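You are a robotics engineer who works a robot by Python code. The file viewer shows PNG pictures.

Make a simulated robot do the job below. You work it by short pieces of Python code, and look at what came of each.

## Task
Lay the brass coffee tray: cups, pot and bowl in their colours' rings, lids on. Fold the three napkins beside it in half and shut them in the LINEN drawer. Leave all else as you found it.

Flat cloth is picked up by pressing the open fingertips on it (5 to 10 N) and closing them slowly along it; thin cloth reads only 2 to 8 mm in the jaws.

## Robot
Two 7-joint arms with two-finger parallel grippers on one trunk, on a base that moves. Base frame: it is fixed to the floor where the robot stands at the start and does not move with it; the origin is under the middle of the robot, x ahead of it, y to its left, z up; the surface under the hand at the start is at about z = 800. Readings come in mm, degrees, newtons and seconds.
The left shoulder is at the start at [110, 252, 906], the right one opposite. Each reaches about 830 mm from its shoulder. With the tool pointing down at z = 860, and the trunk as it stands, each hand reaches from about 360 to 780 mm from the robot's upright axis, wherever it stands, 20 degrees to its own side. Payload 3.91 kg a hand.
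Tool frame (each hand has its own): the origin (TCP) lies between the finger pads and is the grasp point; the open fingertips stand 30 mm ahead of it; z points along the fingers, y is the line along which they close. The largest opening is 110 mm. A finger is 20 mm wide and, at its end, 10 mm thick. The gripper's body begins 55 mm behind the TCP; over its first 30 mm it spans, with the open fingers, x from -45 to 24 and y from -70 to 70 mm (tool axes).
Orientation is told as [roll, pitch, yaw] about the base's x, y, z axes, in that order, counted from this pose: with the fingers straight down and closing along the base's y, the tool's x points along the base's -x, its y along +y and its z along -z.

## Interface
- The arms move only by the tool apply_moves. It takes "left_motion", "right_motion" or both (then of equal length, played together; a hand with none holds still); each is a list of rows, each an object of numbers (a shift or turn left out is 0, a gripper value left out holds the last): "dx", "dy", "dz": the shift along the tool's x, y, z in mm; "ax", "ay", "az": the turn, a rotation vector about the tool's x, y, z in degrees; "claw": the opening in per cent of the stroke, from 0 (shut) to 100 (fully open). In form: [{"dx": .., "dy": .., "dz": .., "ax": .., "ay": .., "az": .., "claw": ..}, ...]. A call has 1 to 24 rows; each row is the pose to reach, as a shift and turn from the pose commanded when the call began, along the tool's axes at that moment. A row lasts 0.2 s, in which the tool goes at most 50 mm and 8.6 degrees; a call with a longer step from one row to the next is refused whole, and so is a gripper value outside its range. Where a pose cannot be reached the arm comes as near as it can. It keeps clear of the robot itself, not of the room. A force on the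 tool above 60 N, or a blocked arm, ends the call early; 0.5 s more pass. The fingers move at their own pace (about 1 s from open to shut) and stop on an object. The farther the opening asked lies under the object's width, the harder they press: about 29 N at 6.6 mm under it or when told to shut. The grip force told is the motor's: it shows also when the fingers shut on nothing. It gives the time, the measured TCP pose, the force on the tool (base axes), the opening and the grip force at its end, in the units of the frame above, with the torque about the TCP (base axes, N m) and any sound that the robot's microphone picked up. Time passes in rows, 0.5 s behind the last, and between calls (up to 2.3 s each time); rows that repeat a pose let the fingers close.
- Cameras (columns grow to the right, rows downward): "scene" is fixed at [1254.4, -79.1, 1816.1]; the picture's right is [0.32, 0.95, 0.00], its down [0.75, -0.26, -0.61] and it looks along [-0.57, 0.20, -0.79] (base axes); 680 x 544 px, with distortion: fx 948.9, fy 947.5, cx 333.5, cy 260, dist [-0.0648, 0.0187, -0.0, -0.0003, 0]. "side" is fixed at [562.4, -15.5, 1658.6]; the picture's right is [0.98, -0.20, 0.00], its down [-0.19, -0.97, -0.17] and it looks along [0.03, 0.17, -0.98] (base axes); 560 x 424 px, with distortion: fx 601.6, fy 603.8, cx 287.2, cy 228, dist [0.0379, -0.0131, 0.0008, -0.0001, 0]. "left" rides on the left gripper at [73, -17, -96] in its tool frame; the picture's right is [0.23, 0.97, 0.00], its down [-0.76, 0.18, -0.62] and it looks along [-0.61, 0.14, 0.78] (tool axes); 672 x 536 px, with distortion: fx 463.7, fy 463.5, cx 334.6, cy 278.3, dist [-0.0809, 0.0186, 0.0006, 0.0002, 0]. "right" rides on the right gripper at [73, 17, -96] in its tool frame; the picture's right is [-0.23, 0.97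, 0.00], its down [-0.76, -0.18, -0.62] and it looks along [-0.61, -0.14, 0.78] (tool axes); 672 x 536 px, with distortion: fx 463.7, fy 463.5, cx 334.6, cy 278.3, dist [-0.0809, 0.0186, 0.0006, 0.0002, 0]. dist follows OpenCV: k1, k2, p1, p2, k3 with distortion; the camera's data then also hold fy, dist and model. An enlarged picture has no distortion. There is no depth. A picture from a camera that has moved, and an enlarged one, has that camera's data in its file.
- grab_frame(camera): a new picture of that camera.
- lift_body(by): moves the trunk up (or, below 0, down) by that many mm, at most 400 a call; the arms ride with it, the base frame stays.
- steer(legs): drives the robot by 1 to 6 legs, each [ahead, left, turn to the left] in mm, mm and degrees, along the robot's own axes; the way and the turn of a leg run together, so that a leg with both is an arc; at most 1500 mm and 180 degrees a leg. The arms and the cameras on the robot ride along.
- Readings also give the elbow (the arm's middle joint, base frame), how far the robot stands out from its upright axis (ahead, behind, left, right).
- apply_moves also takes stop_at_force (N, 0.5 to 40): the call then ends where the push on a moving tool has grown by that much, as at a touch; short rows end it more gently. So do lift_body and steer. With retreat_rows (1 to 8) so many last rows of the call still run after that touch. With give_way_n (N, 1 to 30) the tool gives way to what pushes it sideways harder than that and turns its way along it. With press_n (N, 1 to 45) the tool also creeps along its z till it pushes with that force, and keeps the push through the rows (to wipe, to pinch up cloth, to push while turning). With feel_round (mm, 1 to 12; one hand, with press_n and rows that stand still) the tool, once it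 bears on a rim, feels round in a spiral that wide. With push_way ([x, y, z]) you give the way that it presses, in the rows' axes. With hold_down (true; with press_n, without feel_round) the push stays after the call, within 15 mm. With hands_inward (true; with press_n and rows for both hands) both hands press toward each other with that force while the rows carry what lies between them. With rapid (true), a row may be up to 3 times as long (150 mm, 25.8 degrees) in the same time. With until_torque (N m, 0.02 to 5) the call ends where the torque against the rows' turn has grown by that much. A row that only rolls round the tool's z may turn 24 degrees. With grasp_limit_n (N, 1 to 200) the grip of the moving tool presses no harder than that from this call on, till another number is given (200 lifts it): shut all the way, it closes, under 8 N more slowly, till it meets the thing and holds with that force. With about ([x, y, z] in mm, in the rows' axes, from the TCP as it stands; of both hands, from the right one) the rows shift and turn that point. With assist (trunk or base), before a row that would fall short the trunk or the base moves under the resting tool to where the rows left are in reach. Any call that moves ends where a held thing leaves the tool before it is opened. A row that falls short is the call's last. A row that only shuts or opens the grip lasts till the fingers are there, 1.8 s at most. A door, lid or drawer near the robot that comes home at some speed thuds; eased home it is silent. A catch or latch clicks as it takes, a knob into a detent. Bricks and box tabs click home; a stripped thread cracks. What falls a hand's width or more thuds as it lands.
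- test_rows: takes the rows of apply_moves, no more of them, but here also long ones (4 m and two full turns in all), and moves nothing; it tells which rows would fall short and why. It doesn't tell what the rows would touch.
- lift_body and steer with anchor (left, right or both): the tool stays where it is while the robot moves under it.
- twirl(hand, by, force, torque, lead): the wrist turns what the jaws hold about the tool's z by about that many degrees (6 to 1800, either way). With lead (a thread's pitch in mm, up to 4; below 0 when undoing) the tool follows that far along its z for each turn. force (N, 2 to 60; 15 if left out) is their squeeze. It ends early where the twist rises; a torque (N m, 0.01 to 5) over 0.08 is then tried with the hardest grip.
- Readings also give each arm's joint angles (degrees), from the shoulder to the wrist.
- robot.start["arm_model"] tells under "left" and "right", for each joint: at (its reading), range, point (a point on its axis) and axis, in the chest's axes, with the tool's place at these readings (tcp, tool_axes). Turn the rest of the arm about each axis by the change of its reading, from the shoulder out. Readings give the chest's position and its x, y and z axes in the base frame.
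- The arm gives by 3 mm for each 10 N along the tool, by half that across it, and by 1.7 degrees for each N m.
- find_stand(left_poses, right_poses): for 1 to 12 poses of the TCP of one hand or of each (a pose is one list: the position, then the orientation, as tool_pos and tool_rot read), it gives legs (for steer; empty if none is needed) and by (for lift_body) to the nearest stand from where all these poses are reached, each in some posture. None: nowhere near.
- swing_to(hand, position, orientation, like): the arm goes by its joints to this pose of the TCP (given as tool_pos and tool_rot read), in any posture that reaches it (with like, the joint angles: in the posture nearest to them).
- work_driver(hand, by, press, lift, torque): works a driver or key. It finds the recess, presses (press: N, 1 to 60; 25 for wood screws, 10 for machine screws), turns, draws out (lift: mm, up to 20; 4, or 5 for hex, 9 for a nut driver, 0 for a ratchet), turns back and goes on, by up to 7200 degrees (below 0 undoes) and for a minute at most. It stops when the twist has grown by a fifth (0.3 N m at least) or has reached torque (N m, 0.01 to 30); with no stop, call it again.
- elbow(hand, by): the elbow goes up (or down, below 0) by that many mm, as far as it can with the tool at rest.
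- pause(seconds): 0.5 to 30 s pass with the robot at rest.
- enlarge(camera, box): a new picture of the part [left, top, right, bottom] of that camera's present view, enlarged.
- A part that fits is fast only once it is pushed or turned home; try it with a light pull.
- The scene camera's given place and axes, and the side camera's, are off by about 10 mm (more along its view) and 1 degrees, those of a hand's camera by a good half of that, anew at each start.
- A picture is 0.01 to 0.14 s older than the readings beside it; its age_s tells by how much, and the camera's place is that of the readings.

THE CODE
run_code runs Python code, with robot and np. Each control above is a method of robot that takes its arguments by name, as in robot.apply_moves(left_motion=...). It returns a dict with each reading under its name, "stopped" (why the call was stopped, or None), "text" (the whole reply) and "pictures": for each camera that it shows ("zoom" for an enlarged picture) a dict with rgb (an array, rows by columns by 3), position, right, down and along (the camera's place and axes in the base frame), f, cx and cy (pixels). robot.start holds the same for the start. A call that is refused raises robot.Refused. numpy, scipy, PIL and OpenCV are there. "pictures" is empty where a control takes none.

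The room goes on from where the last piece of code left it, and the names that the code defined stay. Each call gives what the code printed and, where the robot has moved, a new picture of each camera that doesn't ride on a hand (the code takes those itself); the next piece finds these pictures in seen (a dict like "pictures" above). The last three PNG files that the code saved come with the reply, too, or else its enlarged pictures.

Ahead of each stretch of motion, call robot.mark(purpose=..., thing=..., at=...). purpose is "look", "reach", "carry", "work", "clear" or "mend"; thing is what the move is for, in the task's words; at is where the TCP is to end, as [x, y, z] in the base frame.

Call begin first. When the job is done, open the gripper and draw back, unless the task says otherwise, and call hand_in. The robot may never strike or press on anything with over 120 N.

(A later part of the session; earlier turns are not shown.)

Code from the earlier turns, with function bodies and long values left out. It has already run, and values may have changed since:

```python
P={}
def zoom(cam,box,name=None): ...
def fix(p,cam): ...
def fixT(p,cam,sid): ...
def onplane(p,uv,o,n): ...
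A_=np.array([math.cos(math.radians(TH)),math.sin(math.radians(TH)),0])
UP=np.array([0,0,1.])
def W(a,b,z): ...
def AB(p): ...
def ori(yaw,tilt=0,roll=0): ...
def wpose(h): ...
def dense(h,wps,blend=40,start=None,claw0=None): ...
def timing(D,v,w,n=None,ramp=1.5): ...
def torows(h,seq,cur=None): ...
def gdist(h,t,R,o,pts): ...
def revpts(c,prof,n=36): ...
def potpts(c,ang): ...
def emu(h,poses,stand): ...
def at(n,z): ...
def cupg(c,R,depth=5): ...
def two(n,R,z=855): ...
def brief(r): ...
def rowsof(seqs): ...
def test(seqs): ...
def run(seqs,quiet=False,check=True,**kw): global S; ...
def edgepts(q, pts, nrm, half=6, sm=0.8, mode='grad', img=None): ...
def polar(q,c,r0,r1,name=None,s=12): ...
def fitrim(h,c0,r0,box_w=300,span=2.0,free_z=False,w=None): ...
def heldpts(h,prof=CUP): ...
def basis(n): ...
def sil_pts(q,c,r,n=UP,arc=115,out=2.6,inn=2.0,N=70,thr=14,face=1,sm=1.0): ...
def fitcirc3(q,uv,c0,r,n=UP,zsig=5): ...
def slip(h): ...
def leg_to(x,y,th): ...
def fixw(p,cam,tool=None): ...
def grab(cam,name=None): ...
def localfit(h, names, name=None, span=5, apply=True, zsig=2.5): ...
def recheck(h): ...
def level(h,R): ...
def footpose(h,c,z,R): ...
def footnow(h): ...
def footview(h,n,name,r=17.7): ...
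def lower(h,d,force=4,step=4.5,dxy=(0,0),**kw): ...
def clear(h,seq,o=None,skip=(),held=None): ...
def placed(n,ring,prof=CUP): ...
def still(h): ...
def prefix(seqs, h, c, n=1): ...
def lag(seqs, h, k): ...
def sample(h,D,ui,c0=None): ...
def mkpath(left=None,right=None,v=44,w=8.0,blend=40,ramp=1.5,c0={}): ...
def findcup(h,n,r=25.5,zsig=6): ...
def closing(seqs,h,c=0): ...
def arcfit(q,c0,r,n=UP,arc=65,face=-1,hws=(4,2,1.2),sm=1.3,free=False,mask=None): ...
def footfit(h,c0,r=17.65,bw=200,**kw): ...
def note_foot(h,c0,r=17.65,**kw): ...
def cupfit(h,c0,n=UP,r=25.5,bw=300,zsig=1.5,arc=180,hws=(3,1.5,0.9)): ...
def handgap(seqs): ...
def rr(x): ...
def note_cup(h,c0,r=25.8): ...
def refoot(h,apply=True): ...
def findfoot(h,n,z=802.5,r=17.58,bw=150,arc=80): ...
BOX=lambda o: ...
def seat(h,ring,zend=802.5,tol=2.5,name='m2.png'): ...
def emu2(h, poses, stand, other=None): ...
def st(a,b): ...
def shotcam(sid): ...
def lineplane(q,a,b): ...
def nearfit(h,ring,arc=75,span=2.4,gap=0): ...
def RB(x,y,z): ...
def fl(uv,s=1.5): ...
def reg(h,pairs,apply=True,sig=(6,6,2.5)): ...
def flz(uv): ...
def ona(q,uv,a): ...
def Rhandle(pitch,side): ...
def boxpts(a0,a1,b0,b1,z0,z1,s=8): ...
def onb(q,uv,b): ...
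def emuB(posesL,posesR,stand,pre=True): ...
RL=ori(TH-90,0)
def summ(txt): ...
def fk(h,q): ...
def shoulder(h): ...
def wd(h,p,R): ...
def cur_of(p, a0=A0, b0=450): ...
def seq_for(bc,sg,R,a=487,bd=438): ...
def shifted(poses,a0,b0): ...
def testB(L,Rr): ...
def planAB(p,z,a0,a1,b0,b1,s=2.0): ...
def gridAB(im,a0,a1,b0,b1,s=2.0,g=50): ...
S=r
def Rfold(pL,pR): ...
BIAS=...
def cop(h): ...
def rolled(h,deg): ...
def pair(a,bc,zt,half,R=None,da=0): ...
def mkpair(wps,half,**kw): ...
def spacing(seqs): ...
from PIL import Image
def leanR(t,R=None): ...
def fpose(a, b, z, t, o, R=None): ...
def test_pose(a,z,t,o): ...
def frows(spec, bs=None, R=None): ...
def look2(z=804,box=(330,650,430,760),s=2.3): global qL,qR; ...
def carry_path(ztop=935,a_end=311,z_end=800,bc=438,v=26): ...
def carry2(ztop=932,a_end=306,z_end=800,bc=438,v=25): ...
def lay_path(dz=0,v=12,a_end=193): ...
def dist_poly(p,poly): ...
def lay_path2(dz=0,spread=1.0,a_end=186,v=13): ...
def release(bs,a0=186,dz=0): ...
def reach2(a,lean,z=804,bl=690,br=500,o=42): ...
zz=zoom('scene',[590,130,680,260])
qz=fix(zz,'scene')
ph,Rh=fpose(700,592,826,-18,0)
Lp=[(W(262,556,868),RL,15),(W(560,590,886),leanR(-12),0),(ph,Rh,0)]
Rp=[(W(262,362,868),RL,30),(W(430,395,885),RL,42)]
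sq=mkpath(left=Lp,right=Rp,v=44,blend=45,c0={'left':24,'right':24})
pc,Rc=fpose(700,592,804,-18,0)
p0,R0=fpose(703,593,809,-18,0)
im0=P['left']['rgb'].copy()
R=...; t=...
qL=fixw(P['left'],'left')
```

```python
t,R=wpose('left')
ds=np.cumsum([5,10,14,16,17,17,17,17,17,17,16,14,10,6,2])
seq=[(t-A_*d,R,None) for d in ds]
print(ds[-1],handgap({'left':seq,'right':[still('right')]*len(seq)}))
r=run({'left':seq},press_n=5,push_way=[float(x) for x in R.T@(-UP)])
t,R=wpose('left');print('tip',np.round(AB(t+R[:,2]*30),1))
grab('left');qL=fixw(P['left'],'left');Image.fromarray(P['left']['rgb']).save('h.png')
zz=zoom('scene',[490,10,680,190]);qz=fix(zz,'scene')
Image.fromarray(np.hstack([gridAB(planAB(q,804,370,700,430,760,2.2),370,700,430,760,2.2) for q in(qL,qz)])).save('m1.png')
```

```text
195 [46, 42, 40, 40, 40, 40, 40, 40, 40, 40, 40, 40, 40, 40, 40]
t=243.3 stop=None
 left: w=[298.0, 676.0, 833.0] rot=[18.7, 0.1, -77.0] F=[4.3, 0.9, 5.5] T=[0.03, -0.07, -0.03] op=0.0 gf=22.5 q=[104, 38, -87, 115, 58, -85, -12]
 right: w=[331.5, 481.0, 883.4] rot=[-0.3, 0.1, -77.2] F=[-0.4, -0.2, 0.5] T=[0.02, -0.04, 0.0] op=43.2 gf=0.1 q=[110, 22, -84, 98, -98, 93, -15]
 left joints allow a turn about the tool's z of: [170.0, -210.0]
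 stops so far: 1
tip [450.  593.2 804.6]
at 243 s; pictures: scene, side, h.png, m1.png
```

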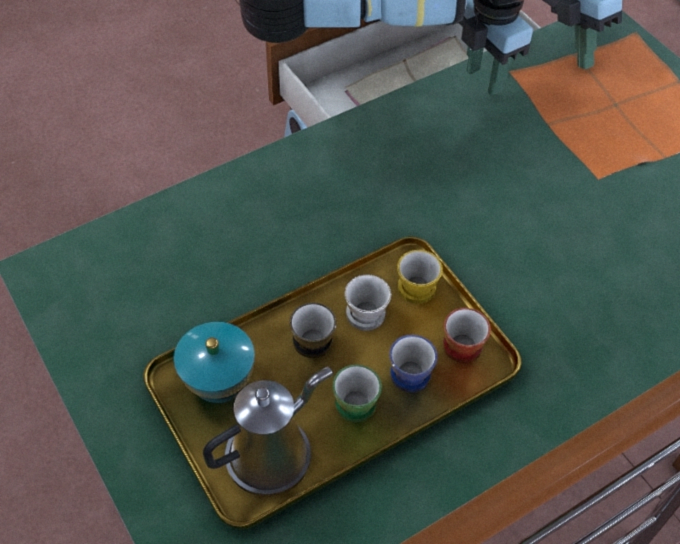

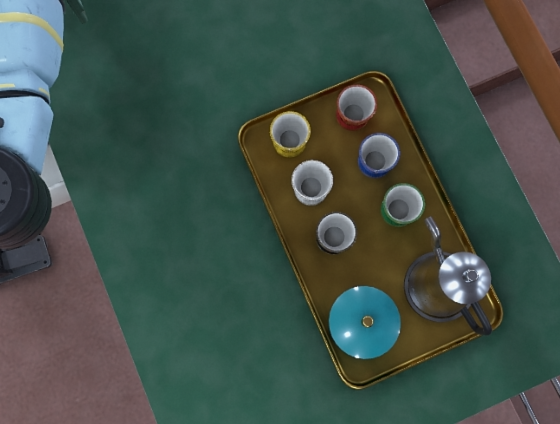

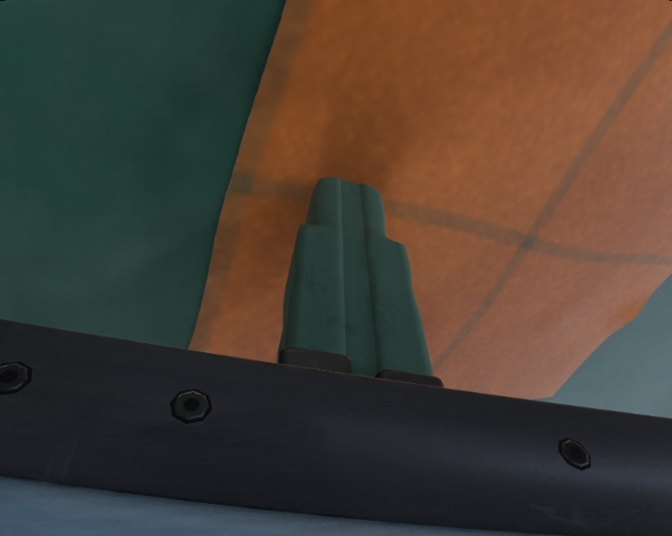

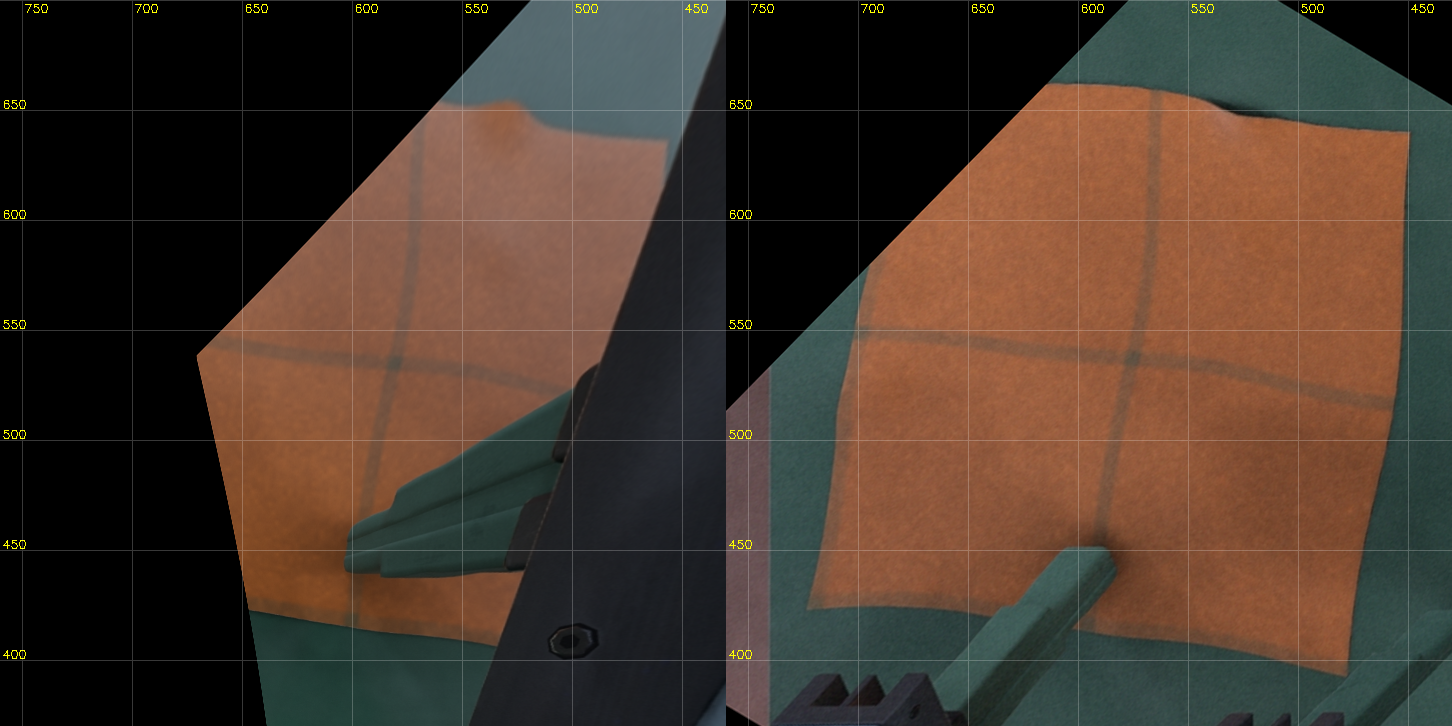

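```python
pL=W(544,674,858);pR=W(519.5,495,858);Rf=Rfold(pL,pR)
RfL=leanR(-0.3,Rf);RfR=leanR(0.4,Rf)
t,R=wpose('left')
sq=mkpath(left=[(t+UP*22,R,0),(W(505,660,868),leanR(-6,Rf),42),(pL,RfL,42)],right=[(W(470,420,880),RL,42),(pR,RfR,42)],v=30,blend=20,c0={'left':0,'right':42})
print(len(sq['left']),handgap(sq))
robot.mark(purpose='reach',thing='orange napkin',at=[float(x) for x in pL-UP*26])
assert min(handgap(sq))>15
r=run(sq)
look2(box=(390,690,440,740),s=2.6)
```

```text
7 [36, 35, 36, 35, 31, 26, 23]
t=245.1 stop=None
 left: w=[379.1, 777.0, 855.0] rot=[-0.6, 0.1, -85.1] F=[0.0, -0.1, 0.3] T=[0.01, -0.01, -0.03] op=41.9 gf=0.2 q=[109, 33, -82, 77, 82, -90, -55]
 right: w=[396.8, 598.2, 857.9] rot=[-0.6, 0.0, -84.8] F=[-0.6, -0.2, 0.6] T=[0.01, -0.07, 0.0] op=43.2 gf=0.0 q=[110, -3, -85, 55, -100, 89, -24]
 left joints allow a turn about the tool's z of: [110.0, -230.0]
 right joints allow a turn about the tool's z of: [200.0, -140.0]
 stops so far: 1
at 245 s; pictures: scene, side, h.png, m1.png
```

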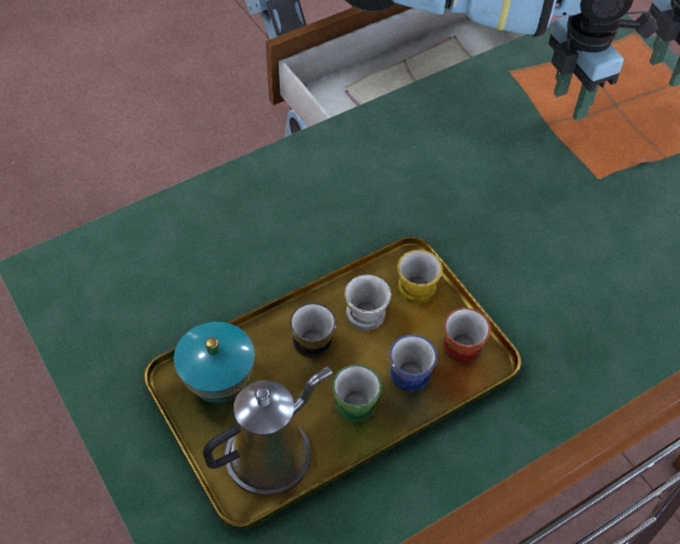

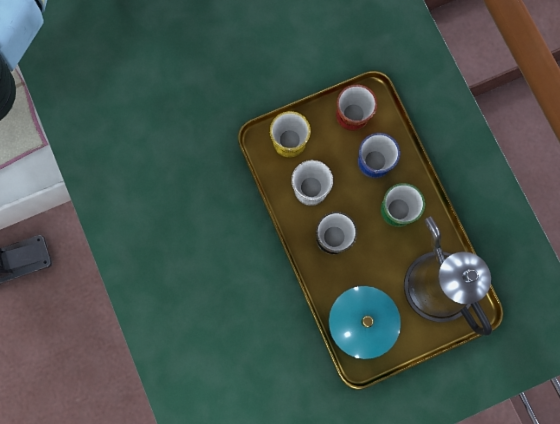

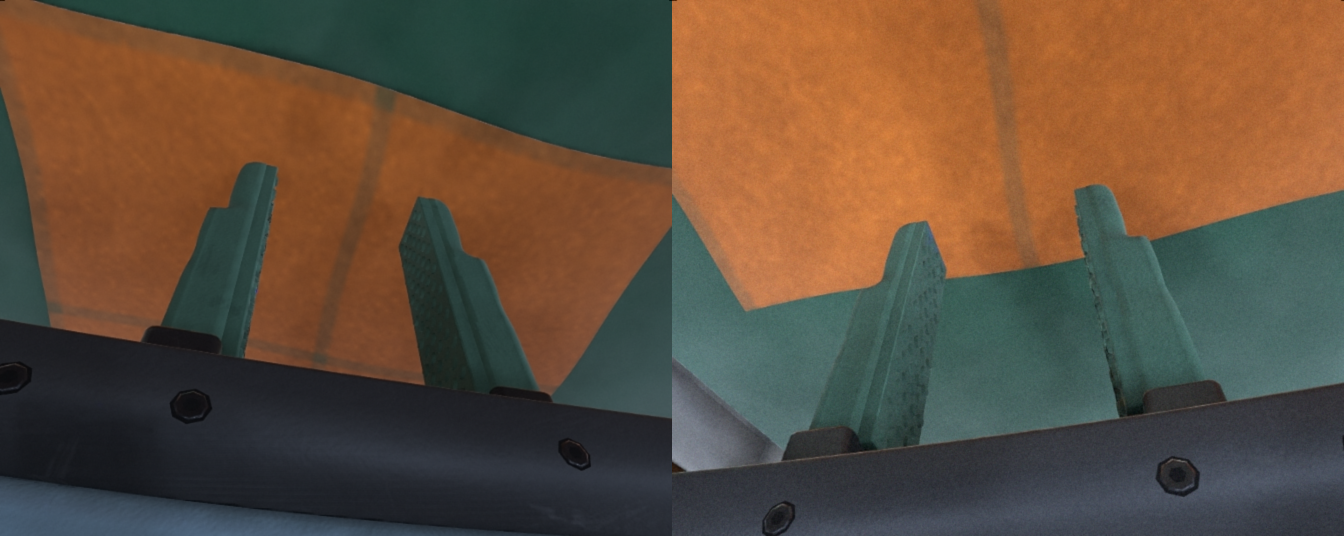

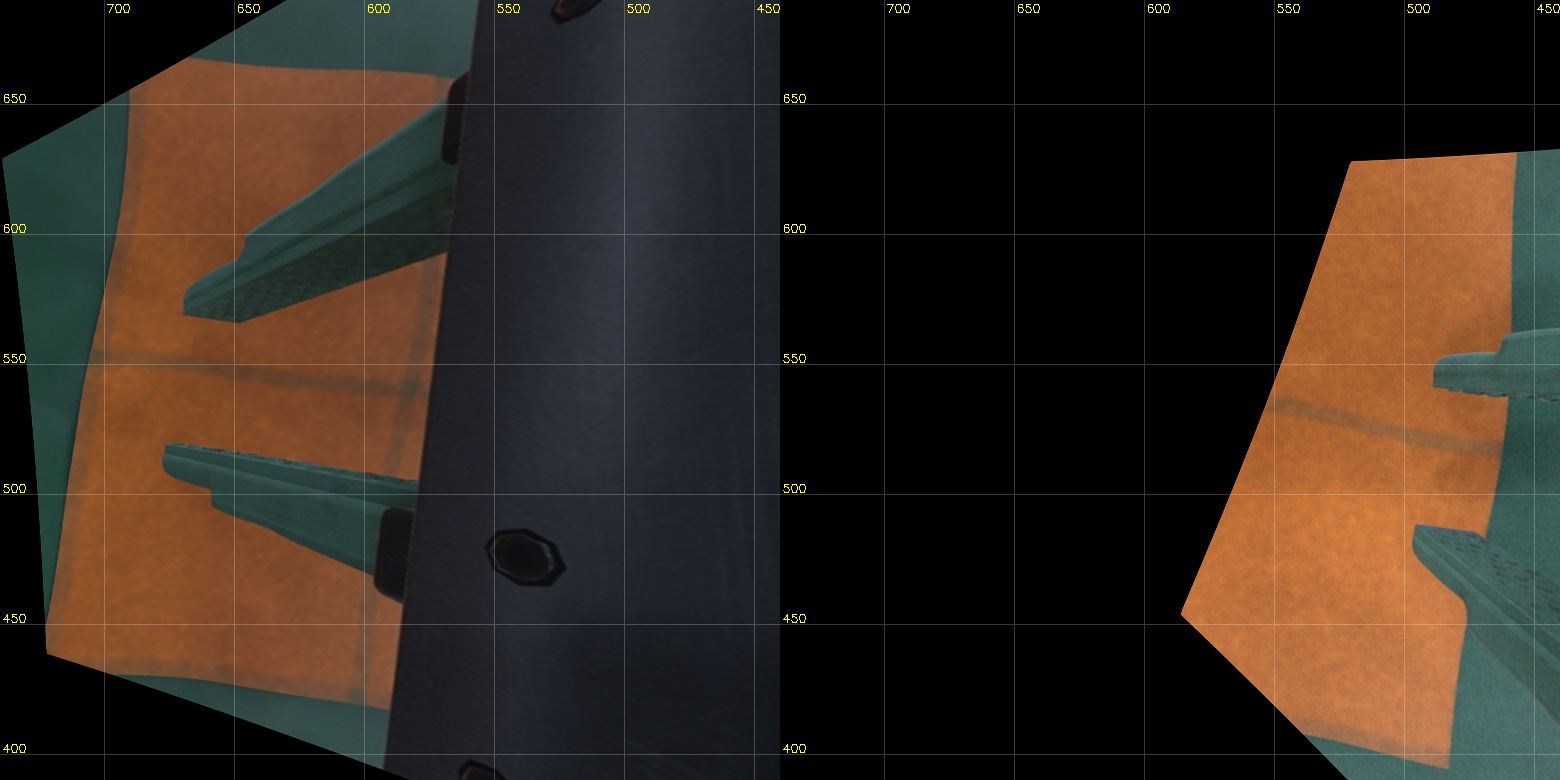

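```python
pL=W(548.5,674,835);pR=W(520,495,836);Rf=Rfold(pL,pR)
RfL=leanR(0.0,Rf);RfR=leanR(0.4,Rf)
sq={}
for h,p,R in(('left',pL,RfL),('right',pR,RfR)):
    t,_=wpose(h);d=p-t
    sq[h]=[(t+d*np.array([f1,f1,f2]),R,None) for f1,f2 in((0.6,0.3),(1,0.7),(1,0.93),(1,1))]
r=run(sq)
for h in('left','right'): BIAS[h]=(np.array(S[h+'_force']),np.array(S[h+'_ft_torque']));print(h,np.round(AB(wpose(h)[0]),1))
look2(box=(470,600,440,740),s=2.6)
```

```text
t=246.2 stop=None
 left: w=[386.2, 779.6, 833.9] rot=[-0.1, -0.1, -86.0] F=[0.3, -0.2, 0.3] T=[0.01, 0.02, -0.02] op=41.9 gf=0.1 q=[108, 32, -84, 74, 81, -87, -57]
 right: w=[397.5, 597.7, 836.0] rot=[-0.1, -0.1, -86.3] F=[-0.3, 0.1, 0.6] T=[-0.03, -0.03, 0.01] op=43.2 gf=0.1 q=[108, -4, -86, 54, -101, 87, -23]
 left joints allow a turn about the tool's z of: [110.0, -230.0]
 right joints allow a turn about the tool's z of: [200.0, -150.0]
 stops so far: 1
left [549.3 674.6 833.9]
right [520.  494.8 836. ]
at 246 s; pictures: scene, side, h.png, m1.png
```

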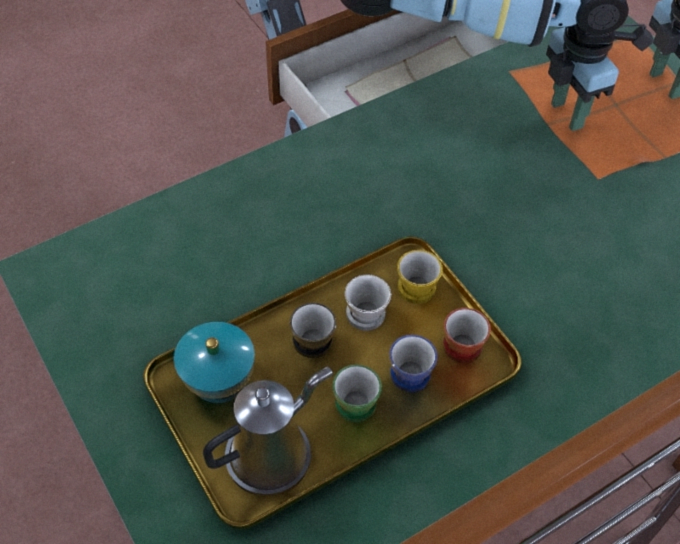

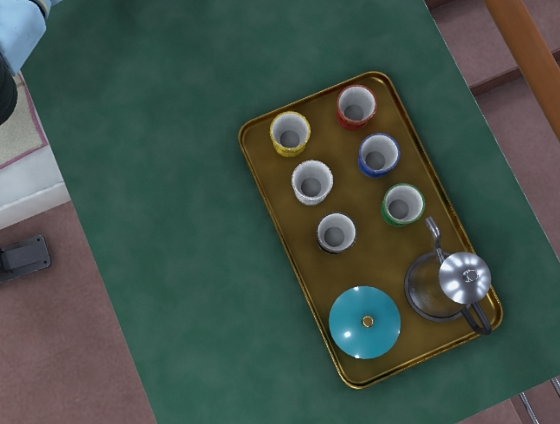

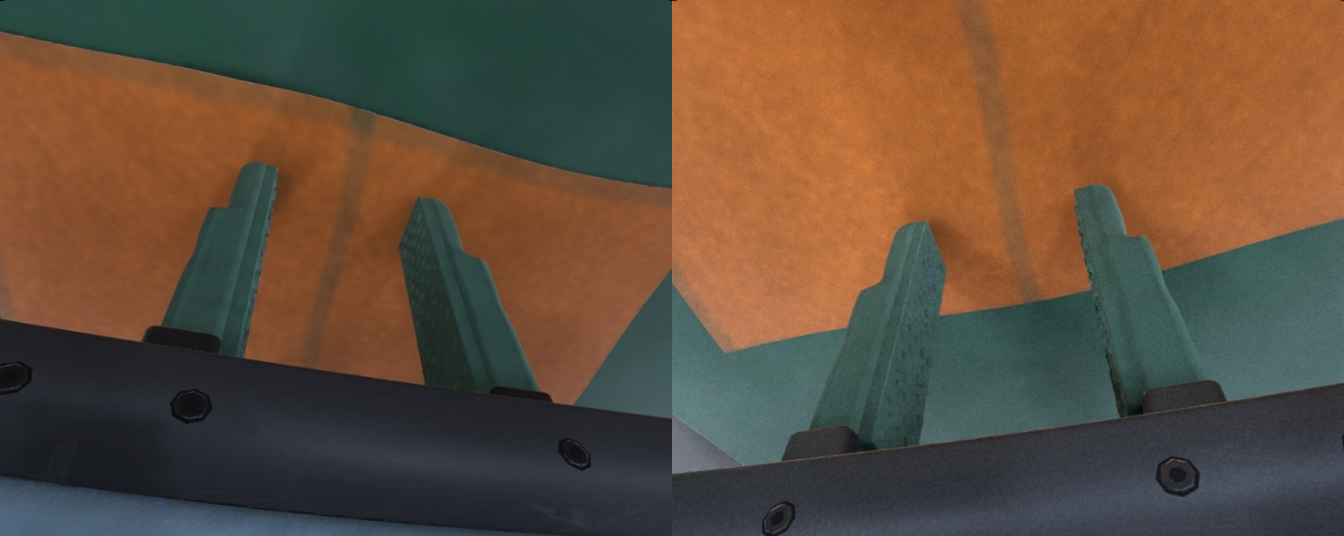

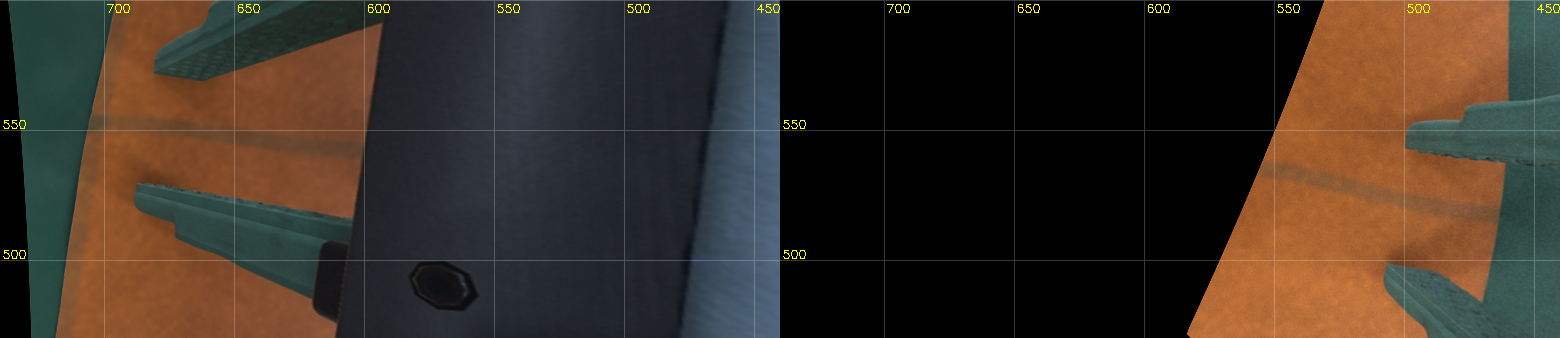

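```python
robot.mark(purpose='work',thing='orange napkin: pinch up its middle line',at=[float(x) for x in wpose('left')[0]-UP*2])
r=run({'left':[rolled('left',-0.2)]*5,'right':[rolled('right',0.25)]*5},press_n=9.5)
for h in('left','right'): print(h,np.round(AB(wpose(h)[0]),1),cop(h))
```

```text
t=247.4 stop=None
 left: w=[385.9, 779.6, 832.5] rot=[0.5, -0.1, -86.0] F=[0.3, 1.3, 8.7] T=[0.07, 0.12, -0.02] op=41.9 gf=0.1 q=[108, 33, -84, 74, 80, -86, -57]
 right: w=[397.0, 597.5, 832.4] rot=[-0.3, 0.0, -86.2] F=[-0.5, -1.0, 9.9] T=[-0.1, -0.07, 0.01] op=40.8 gf=2.4 q=[108, -4, -86, 53, -101, 87, -24]
 left_mean force: [0.12, 1.05, 9.15]
 right_mean force: [-0.1, -0.72, 7.99]
 left joints allow a turn about the tool's z of: [110.0, -230.0]
 right joints allow a turn about the tool's z of: [200.0, -140.0]
 stops so far: 1
left [549.  674.7 832.5] (8.4, [-11.0, 4.0])
right [519.5 494.7 832.4] (9.3, [4.0, -5.0])
at 247 s; pictures: scene, side
```

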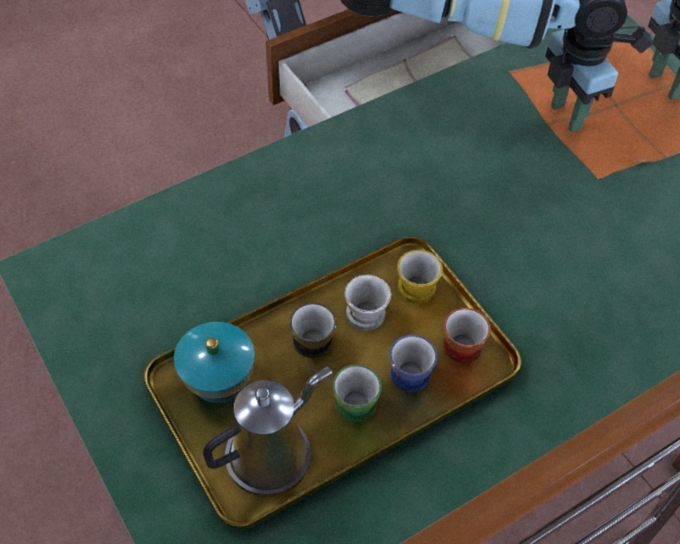

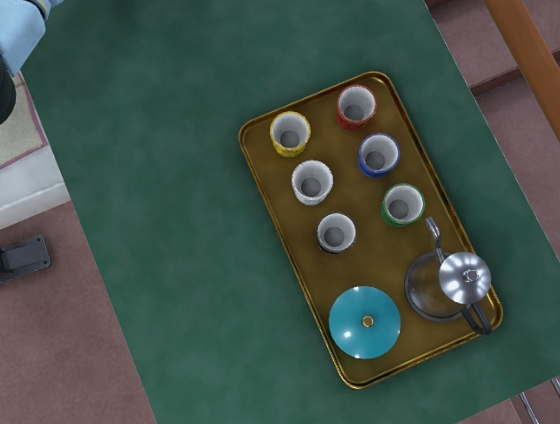

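```python
l=rolled('left',0.15);q=still('right')
r=run({'left':[l,(l[0],l[1],27)],'right':[q,(q[0],q[1],27)]},press_n=9.5)
for h in('left','right'): print(h,np.round(AB(wpose(h)[0]),1),cop(h))
look2(box=(470,600,440,740),s=2.6)
```

```text
t=248.4 stop=None
 left: w=[385.1, 779.2, 832.4] rot=[0.5, 0.0, -86.0] F=[-3.3, 0.1, 11.0] T=[0.03, 0.21, -0.02] op=25.5 gf=3.4 q=[108, 33, -84, 74, 80, -86, -57]
 right: w=[395.7, 597.7, 832.6] rot=[-0.2, 0.0, -86.0] F=[-2.1, -0.3, 8.6] T=[-0.08, 0.06, -0.01] op=26.5 gf=2.6 q=[108, -4, -86, 54, -101, 87, -24]
 left joints allow a turn about the tool's z of: [110.0, -230.0]
 right joints allow a turn about the tool's z of: [200.0, -140.0]
 stops so far: 1
left [548.2 674.5 832.4] (10.7, [-7.0, 3.0])
right [518.3 495.2 832.6] (8.0, [-5.0, -4.0])
at 248 s; pictures: scene, side, h.png, m1.png
```

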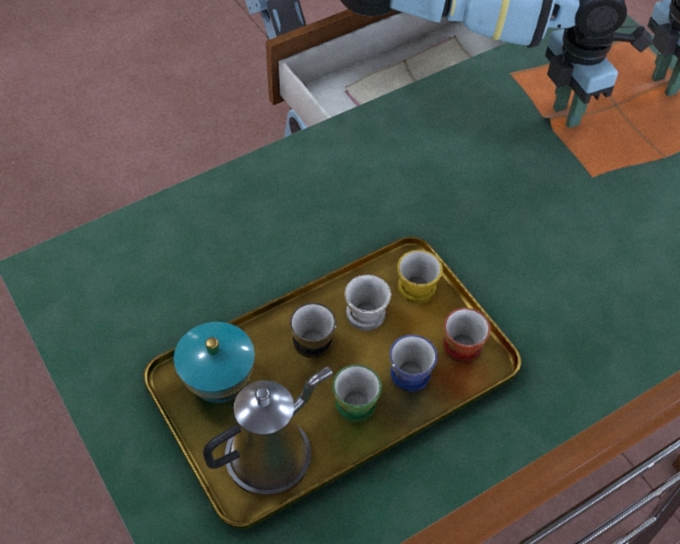

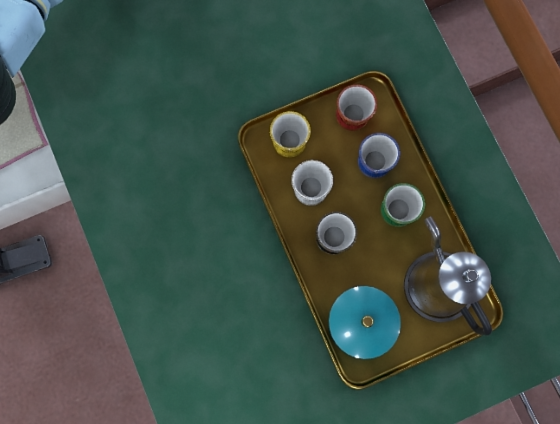

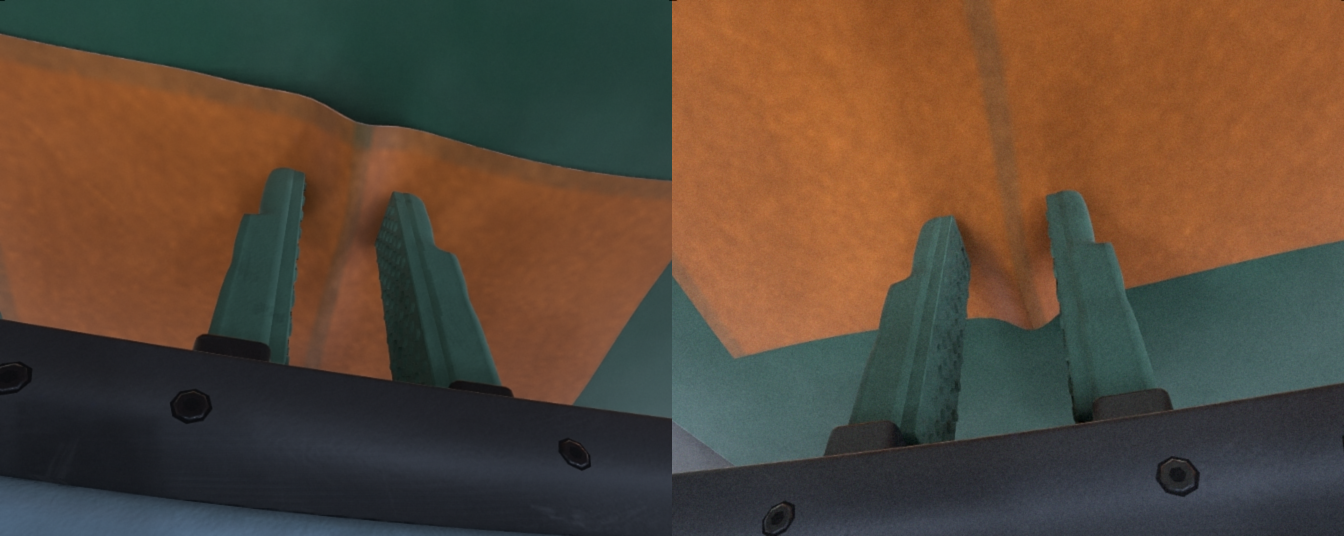

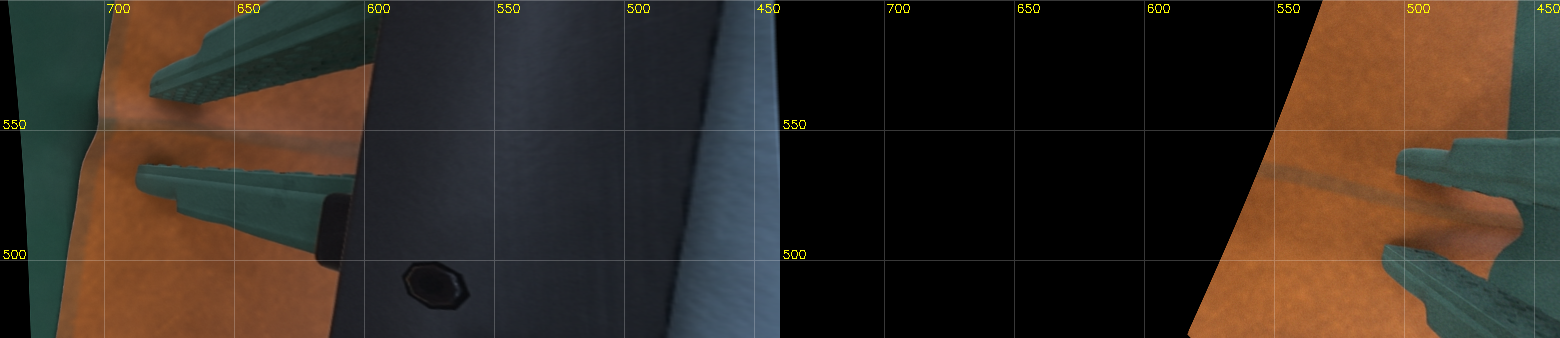

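```python
r=run({h:[(*wpose(h),0)]*3 for h in('left','right')},press_n=8)
for h in('left','right'): print(h,np.round(AB(wpose(h)[0]),1),cop(h))
look2(box=(390,690,440,740),s=2.6)
c=zoom('scene',[490,30,680,182],'z.png')
```

```text
t=254.0 stop=None
 left: w=[386.0, 778.9, 832.3] rot=[0.4, -0.2, -85.9] F=[-1.4, -1.0, 8.9] T=[0.05, 0.09, 0.01] op=1.8 gf=29.0 q=[107, 32, -84, 74, 80, -87, -57]
 right: w=[396.9, 598.6, 832.4] rot=[-0.1, 0.1, -86.0] F=[-0.2, 1.2, 7.2] T=[0.05, -0.09, 0.0] op=2.1 gf=8.7 q=[108, -4, -87, 54, -102, 87, -24]
 left_mean force: [-1.34, -1.04, 8.48]
 right_mean force: [-0.21, 1.2, 7.97]
 left joints allow a turn about the tool's z of: [110.0, -230.0]
 right joints allow a turn about the tool's z of: [200.0, -140.0]
 stops so far: 1
left [549.  674.  832.3] (8.6, [-1.0, 8.0])
right [519.6 495.8 832.4] (6.6, [10.0, 5.0])
at 254 s; pictures: scene, side, h.png, m1.png, z.png
```

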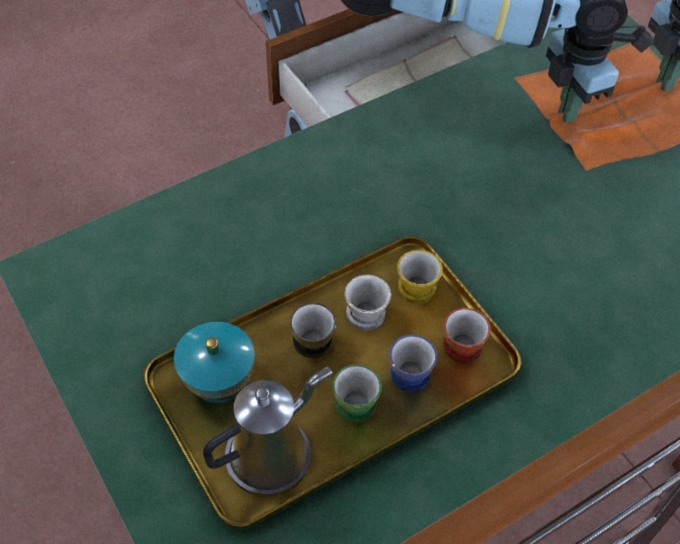

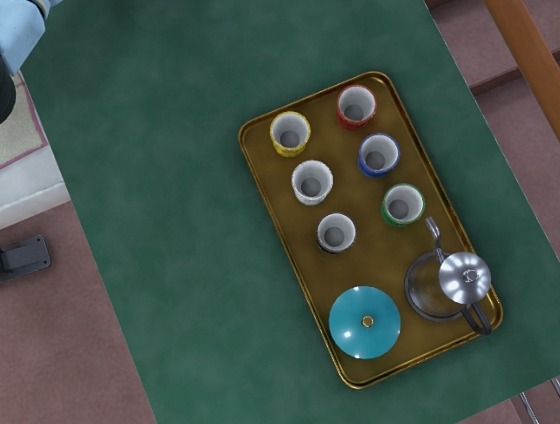

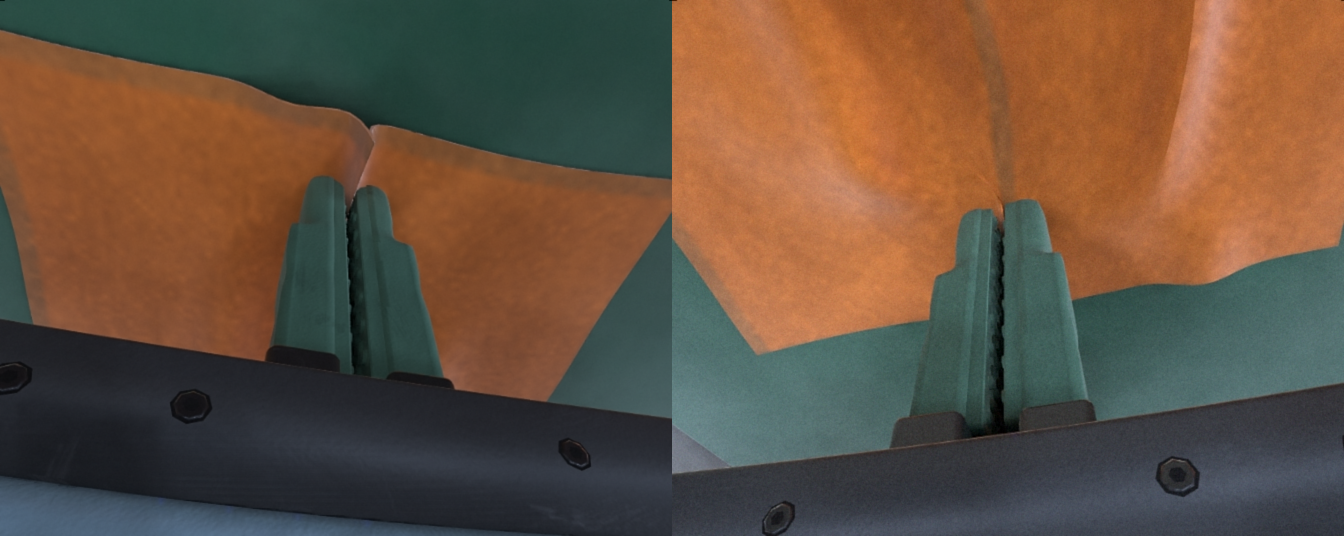

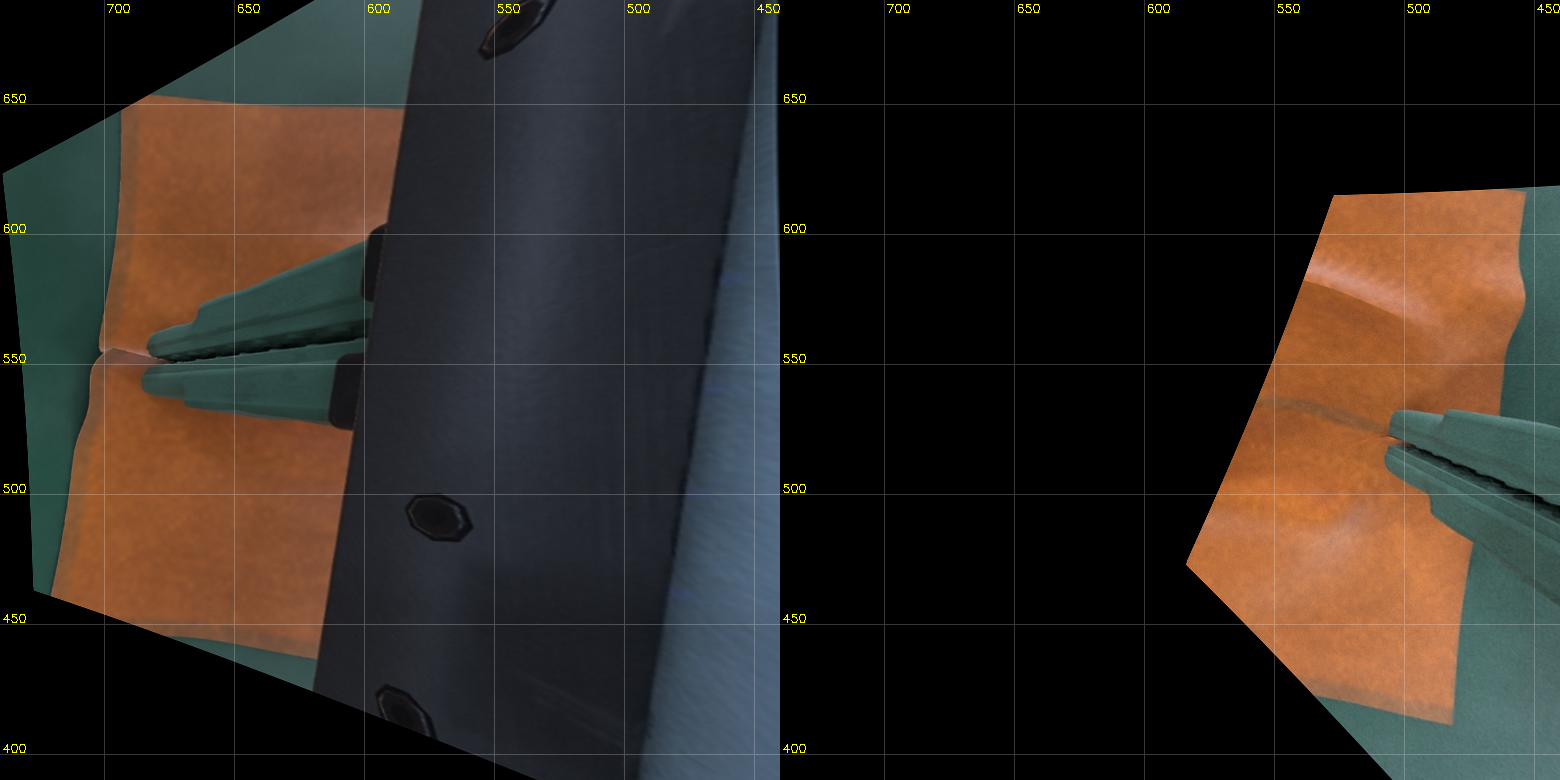

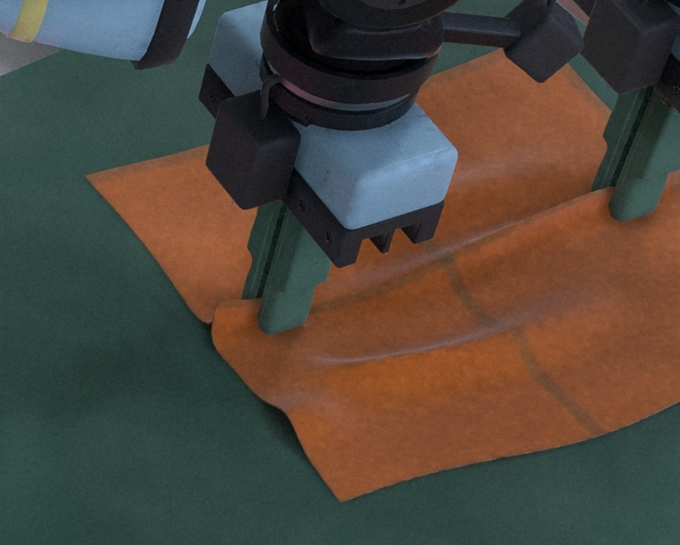

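```python
tL,RL0=wpose('left');tR,RR0=wpose('right');u=(tL-tR);u[2]=0;u/=np.linalg.norm(u)
robot.mark(purpose='carry',thing='orange napkin, folding as it hangs, into the LINEN drawer',at=[float(x) for x in W(200,530,705)])
ds=(5,14,28,47,69,91,110,121,125);sp=(0,1,2,2.5,2.5,2.5,2.5,2.5,2.5);back=(0,0,0,0,0,0,2,5,7)
sq={'left':[(tL+UP*d+u*s-A_*k,RL0,None) for d,s,k in zip(ds,sp,back)],'right':[(tR+UP*d-u*s-A_*k,RR0,None) for d,s,k in zip(ds,sp,back)]}
r=run(sq)
grab('left');grab('right');Image.fromarray(np.hstack([P['left']['rgb'],P['right']['rgb']])).save('h.png')
c=zoom('scene',[510,0,680,136],'z.png')
```

```text
t=256.2 stop=None
 left: w=[379.4, 779.3, 953.2] rot=[0.4, -0.3, -86.0] F=[0.8, -4.1, 0.0] T=[-0.08, 0.04, -0.02] op=1.8 gf=28.8 q=[118, 34, -79, 78, 86, -98, -55]
 right: w=[390.8, 595.6, 953.3] rot=[-0.1, 0.2, -86.0] F=[-0.6, 4.2, 0.2] T=[0.09, -0.01, 0.0] op=2.1 gf=9.1 q=[118, -2, -81, 60, -95, 97, -20]
 left joints allow a turn about the tool's z of: [110.0, -230.0]
 right joints allow a turn about the tool's z of: [190.0, -150.0]
 stops so far: 1
at 258 s; pictures: scene, side, h.png, z.png
```

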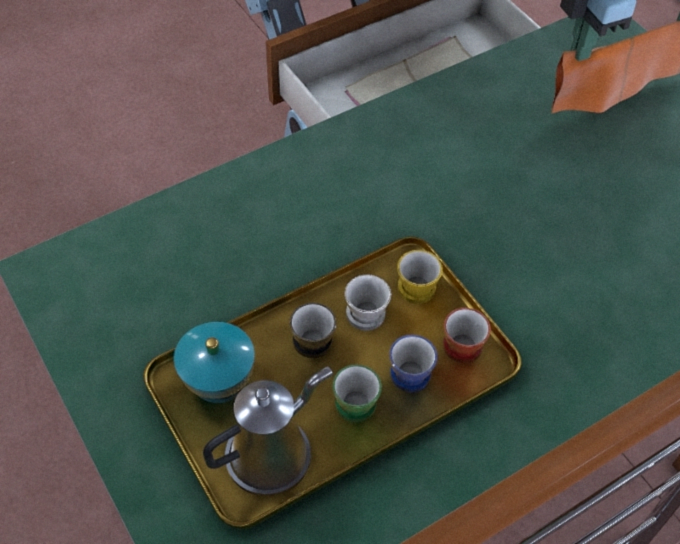

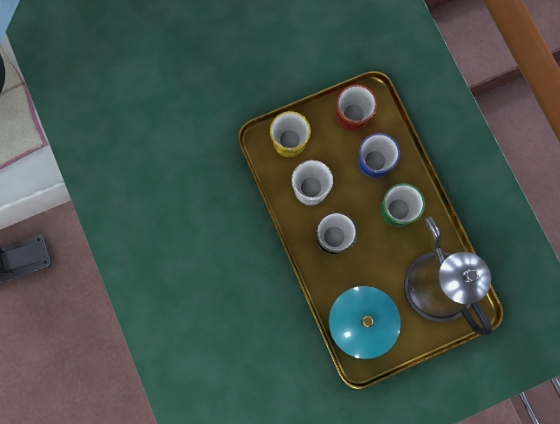

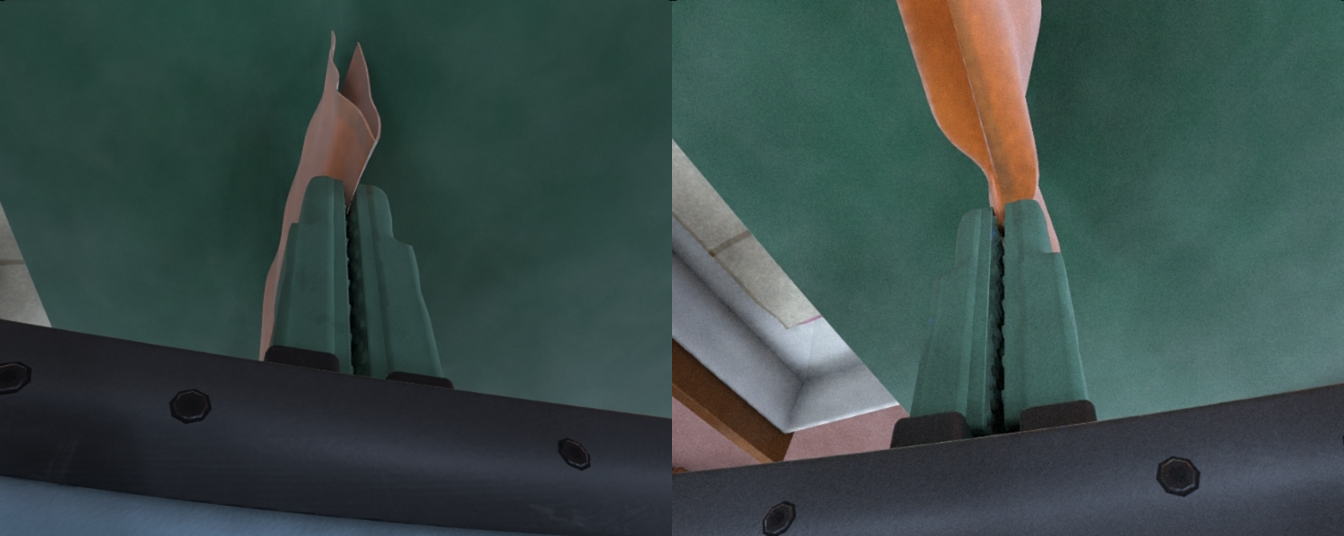

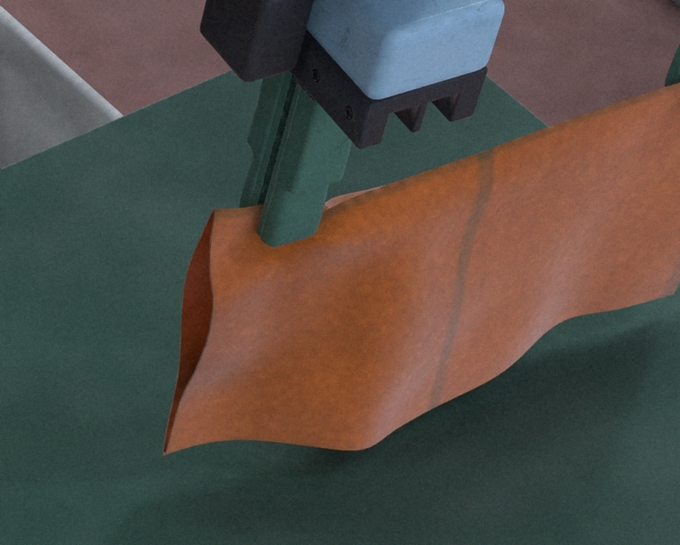

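```python
tL,_=wpose('left');tR,_=wpose('right');HALF=np.linalg.norm((tL-tR)[:2])/2-0.6
sq=mkpair([(303,442,932),(303,440,872),(309,440,802)],HALF,blend=26,v=26)
print(len(sq['left']),HALF,spacing(sq),min(handgap(sq)))
for h in sq: print(h,clear(h,sq[h]),min(int(wd(h,p,R)) for p,R,c in sq[h]))
assert max(spacing(sq))<2*HALF+1.5
r=run(sq)
grab('left');grab('right');Image.fromarray(np.hstack([P['left']['rgb'],P['right']['rgb']])).save('h.png')
a=zoom('scene',[370,20,520,120],'z.png')
```

```text
18 91.41517793946171 [184.0, 183.7, 183.5, 183.2, 183.1, 182.9, 182.8, 182.7, 182.7, 182.7, 182.7, 182.5, 182.8, 182.8, 182.8, 182.8, 182.8, 182.8] 26
left {'edge': (16, 'tip+', 17)} 340
right {'edge': (16, 'tip+', 17)} 330
t=261.6 stop=None
 left: w=[182.7, 588.1, 832.3] rot=[0.2, -0.2, -77.6] F=[1.4, -3.6, 0.1] T=[-0.09, 0.02, -0.04] op=1.8 gf=28.8 q=[105, 30, -90, 124, 75, -91, 4]
 right: w=[222.3, 407.7, 834.0] rot=[-0.4, 0.1, -77.4] F=[-1.3, 3.9, 0.5] T=[0.09, 0.0, 0.01] op=2.1 gf=9.4 q=[105, 34, -91, 126, -105, 90, 2]
 left joints allow a turn about the tool's z of: [180.0, -170.0]
 right joints allow a turn about the tool's z of: [180.0, -170.0]
 stops so far: 1
at 262 s; pictures: scene, side, h.png, z.png
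```

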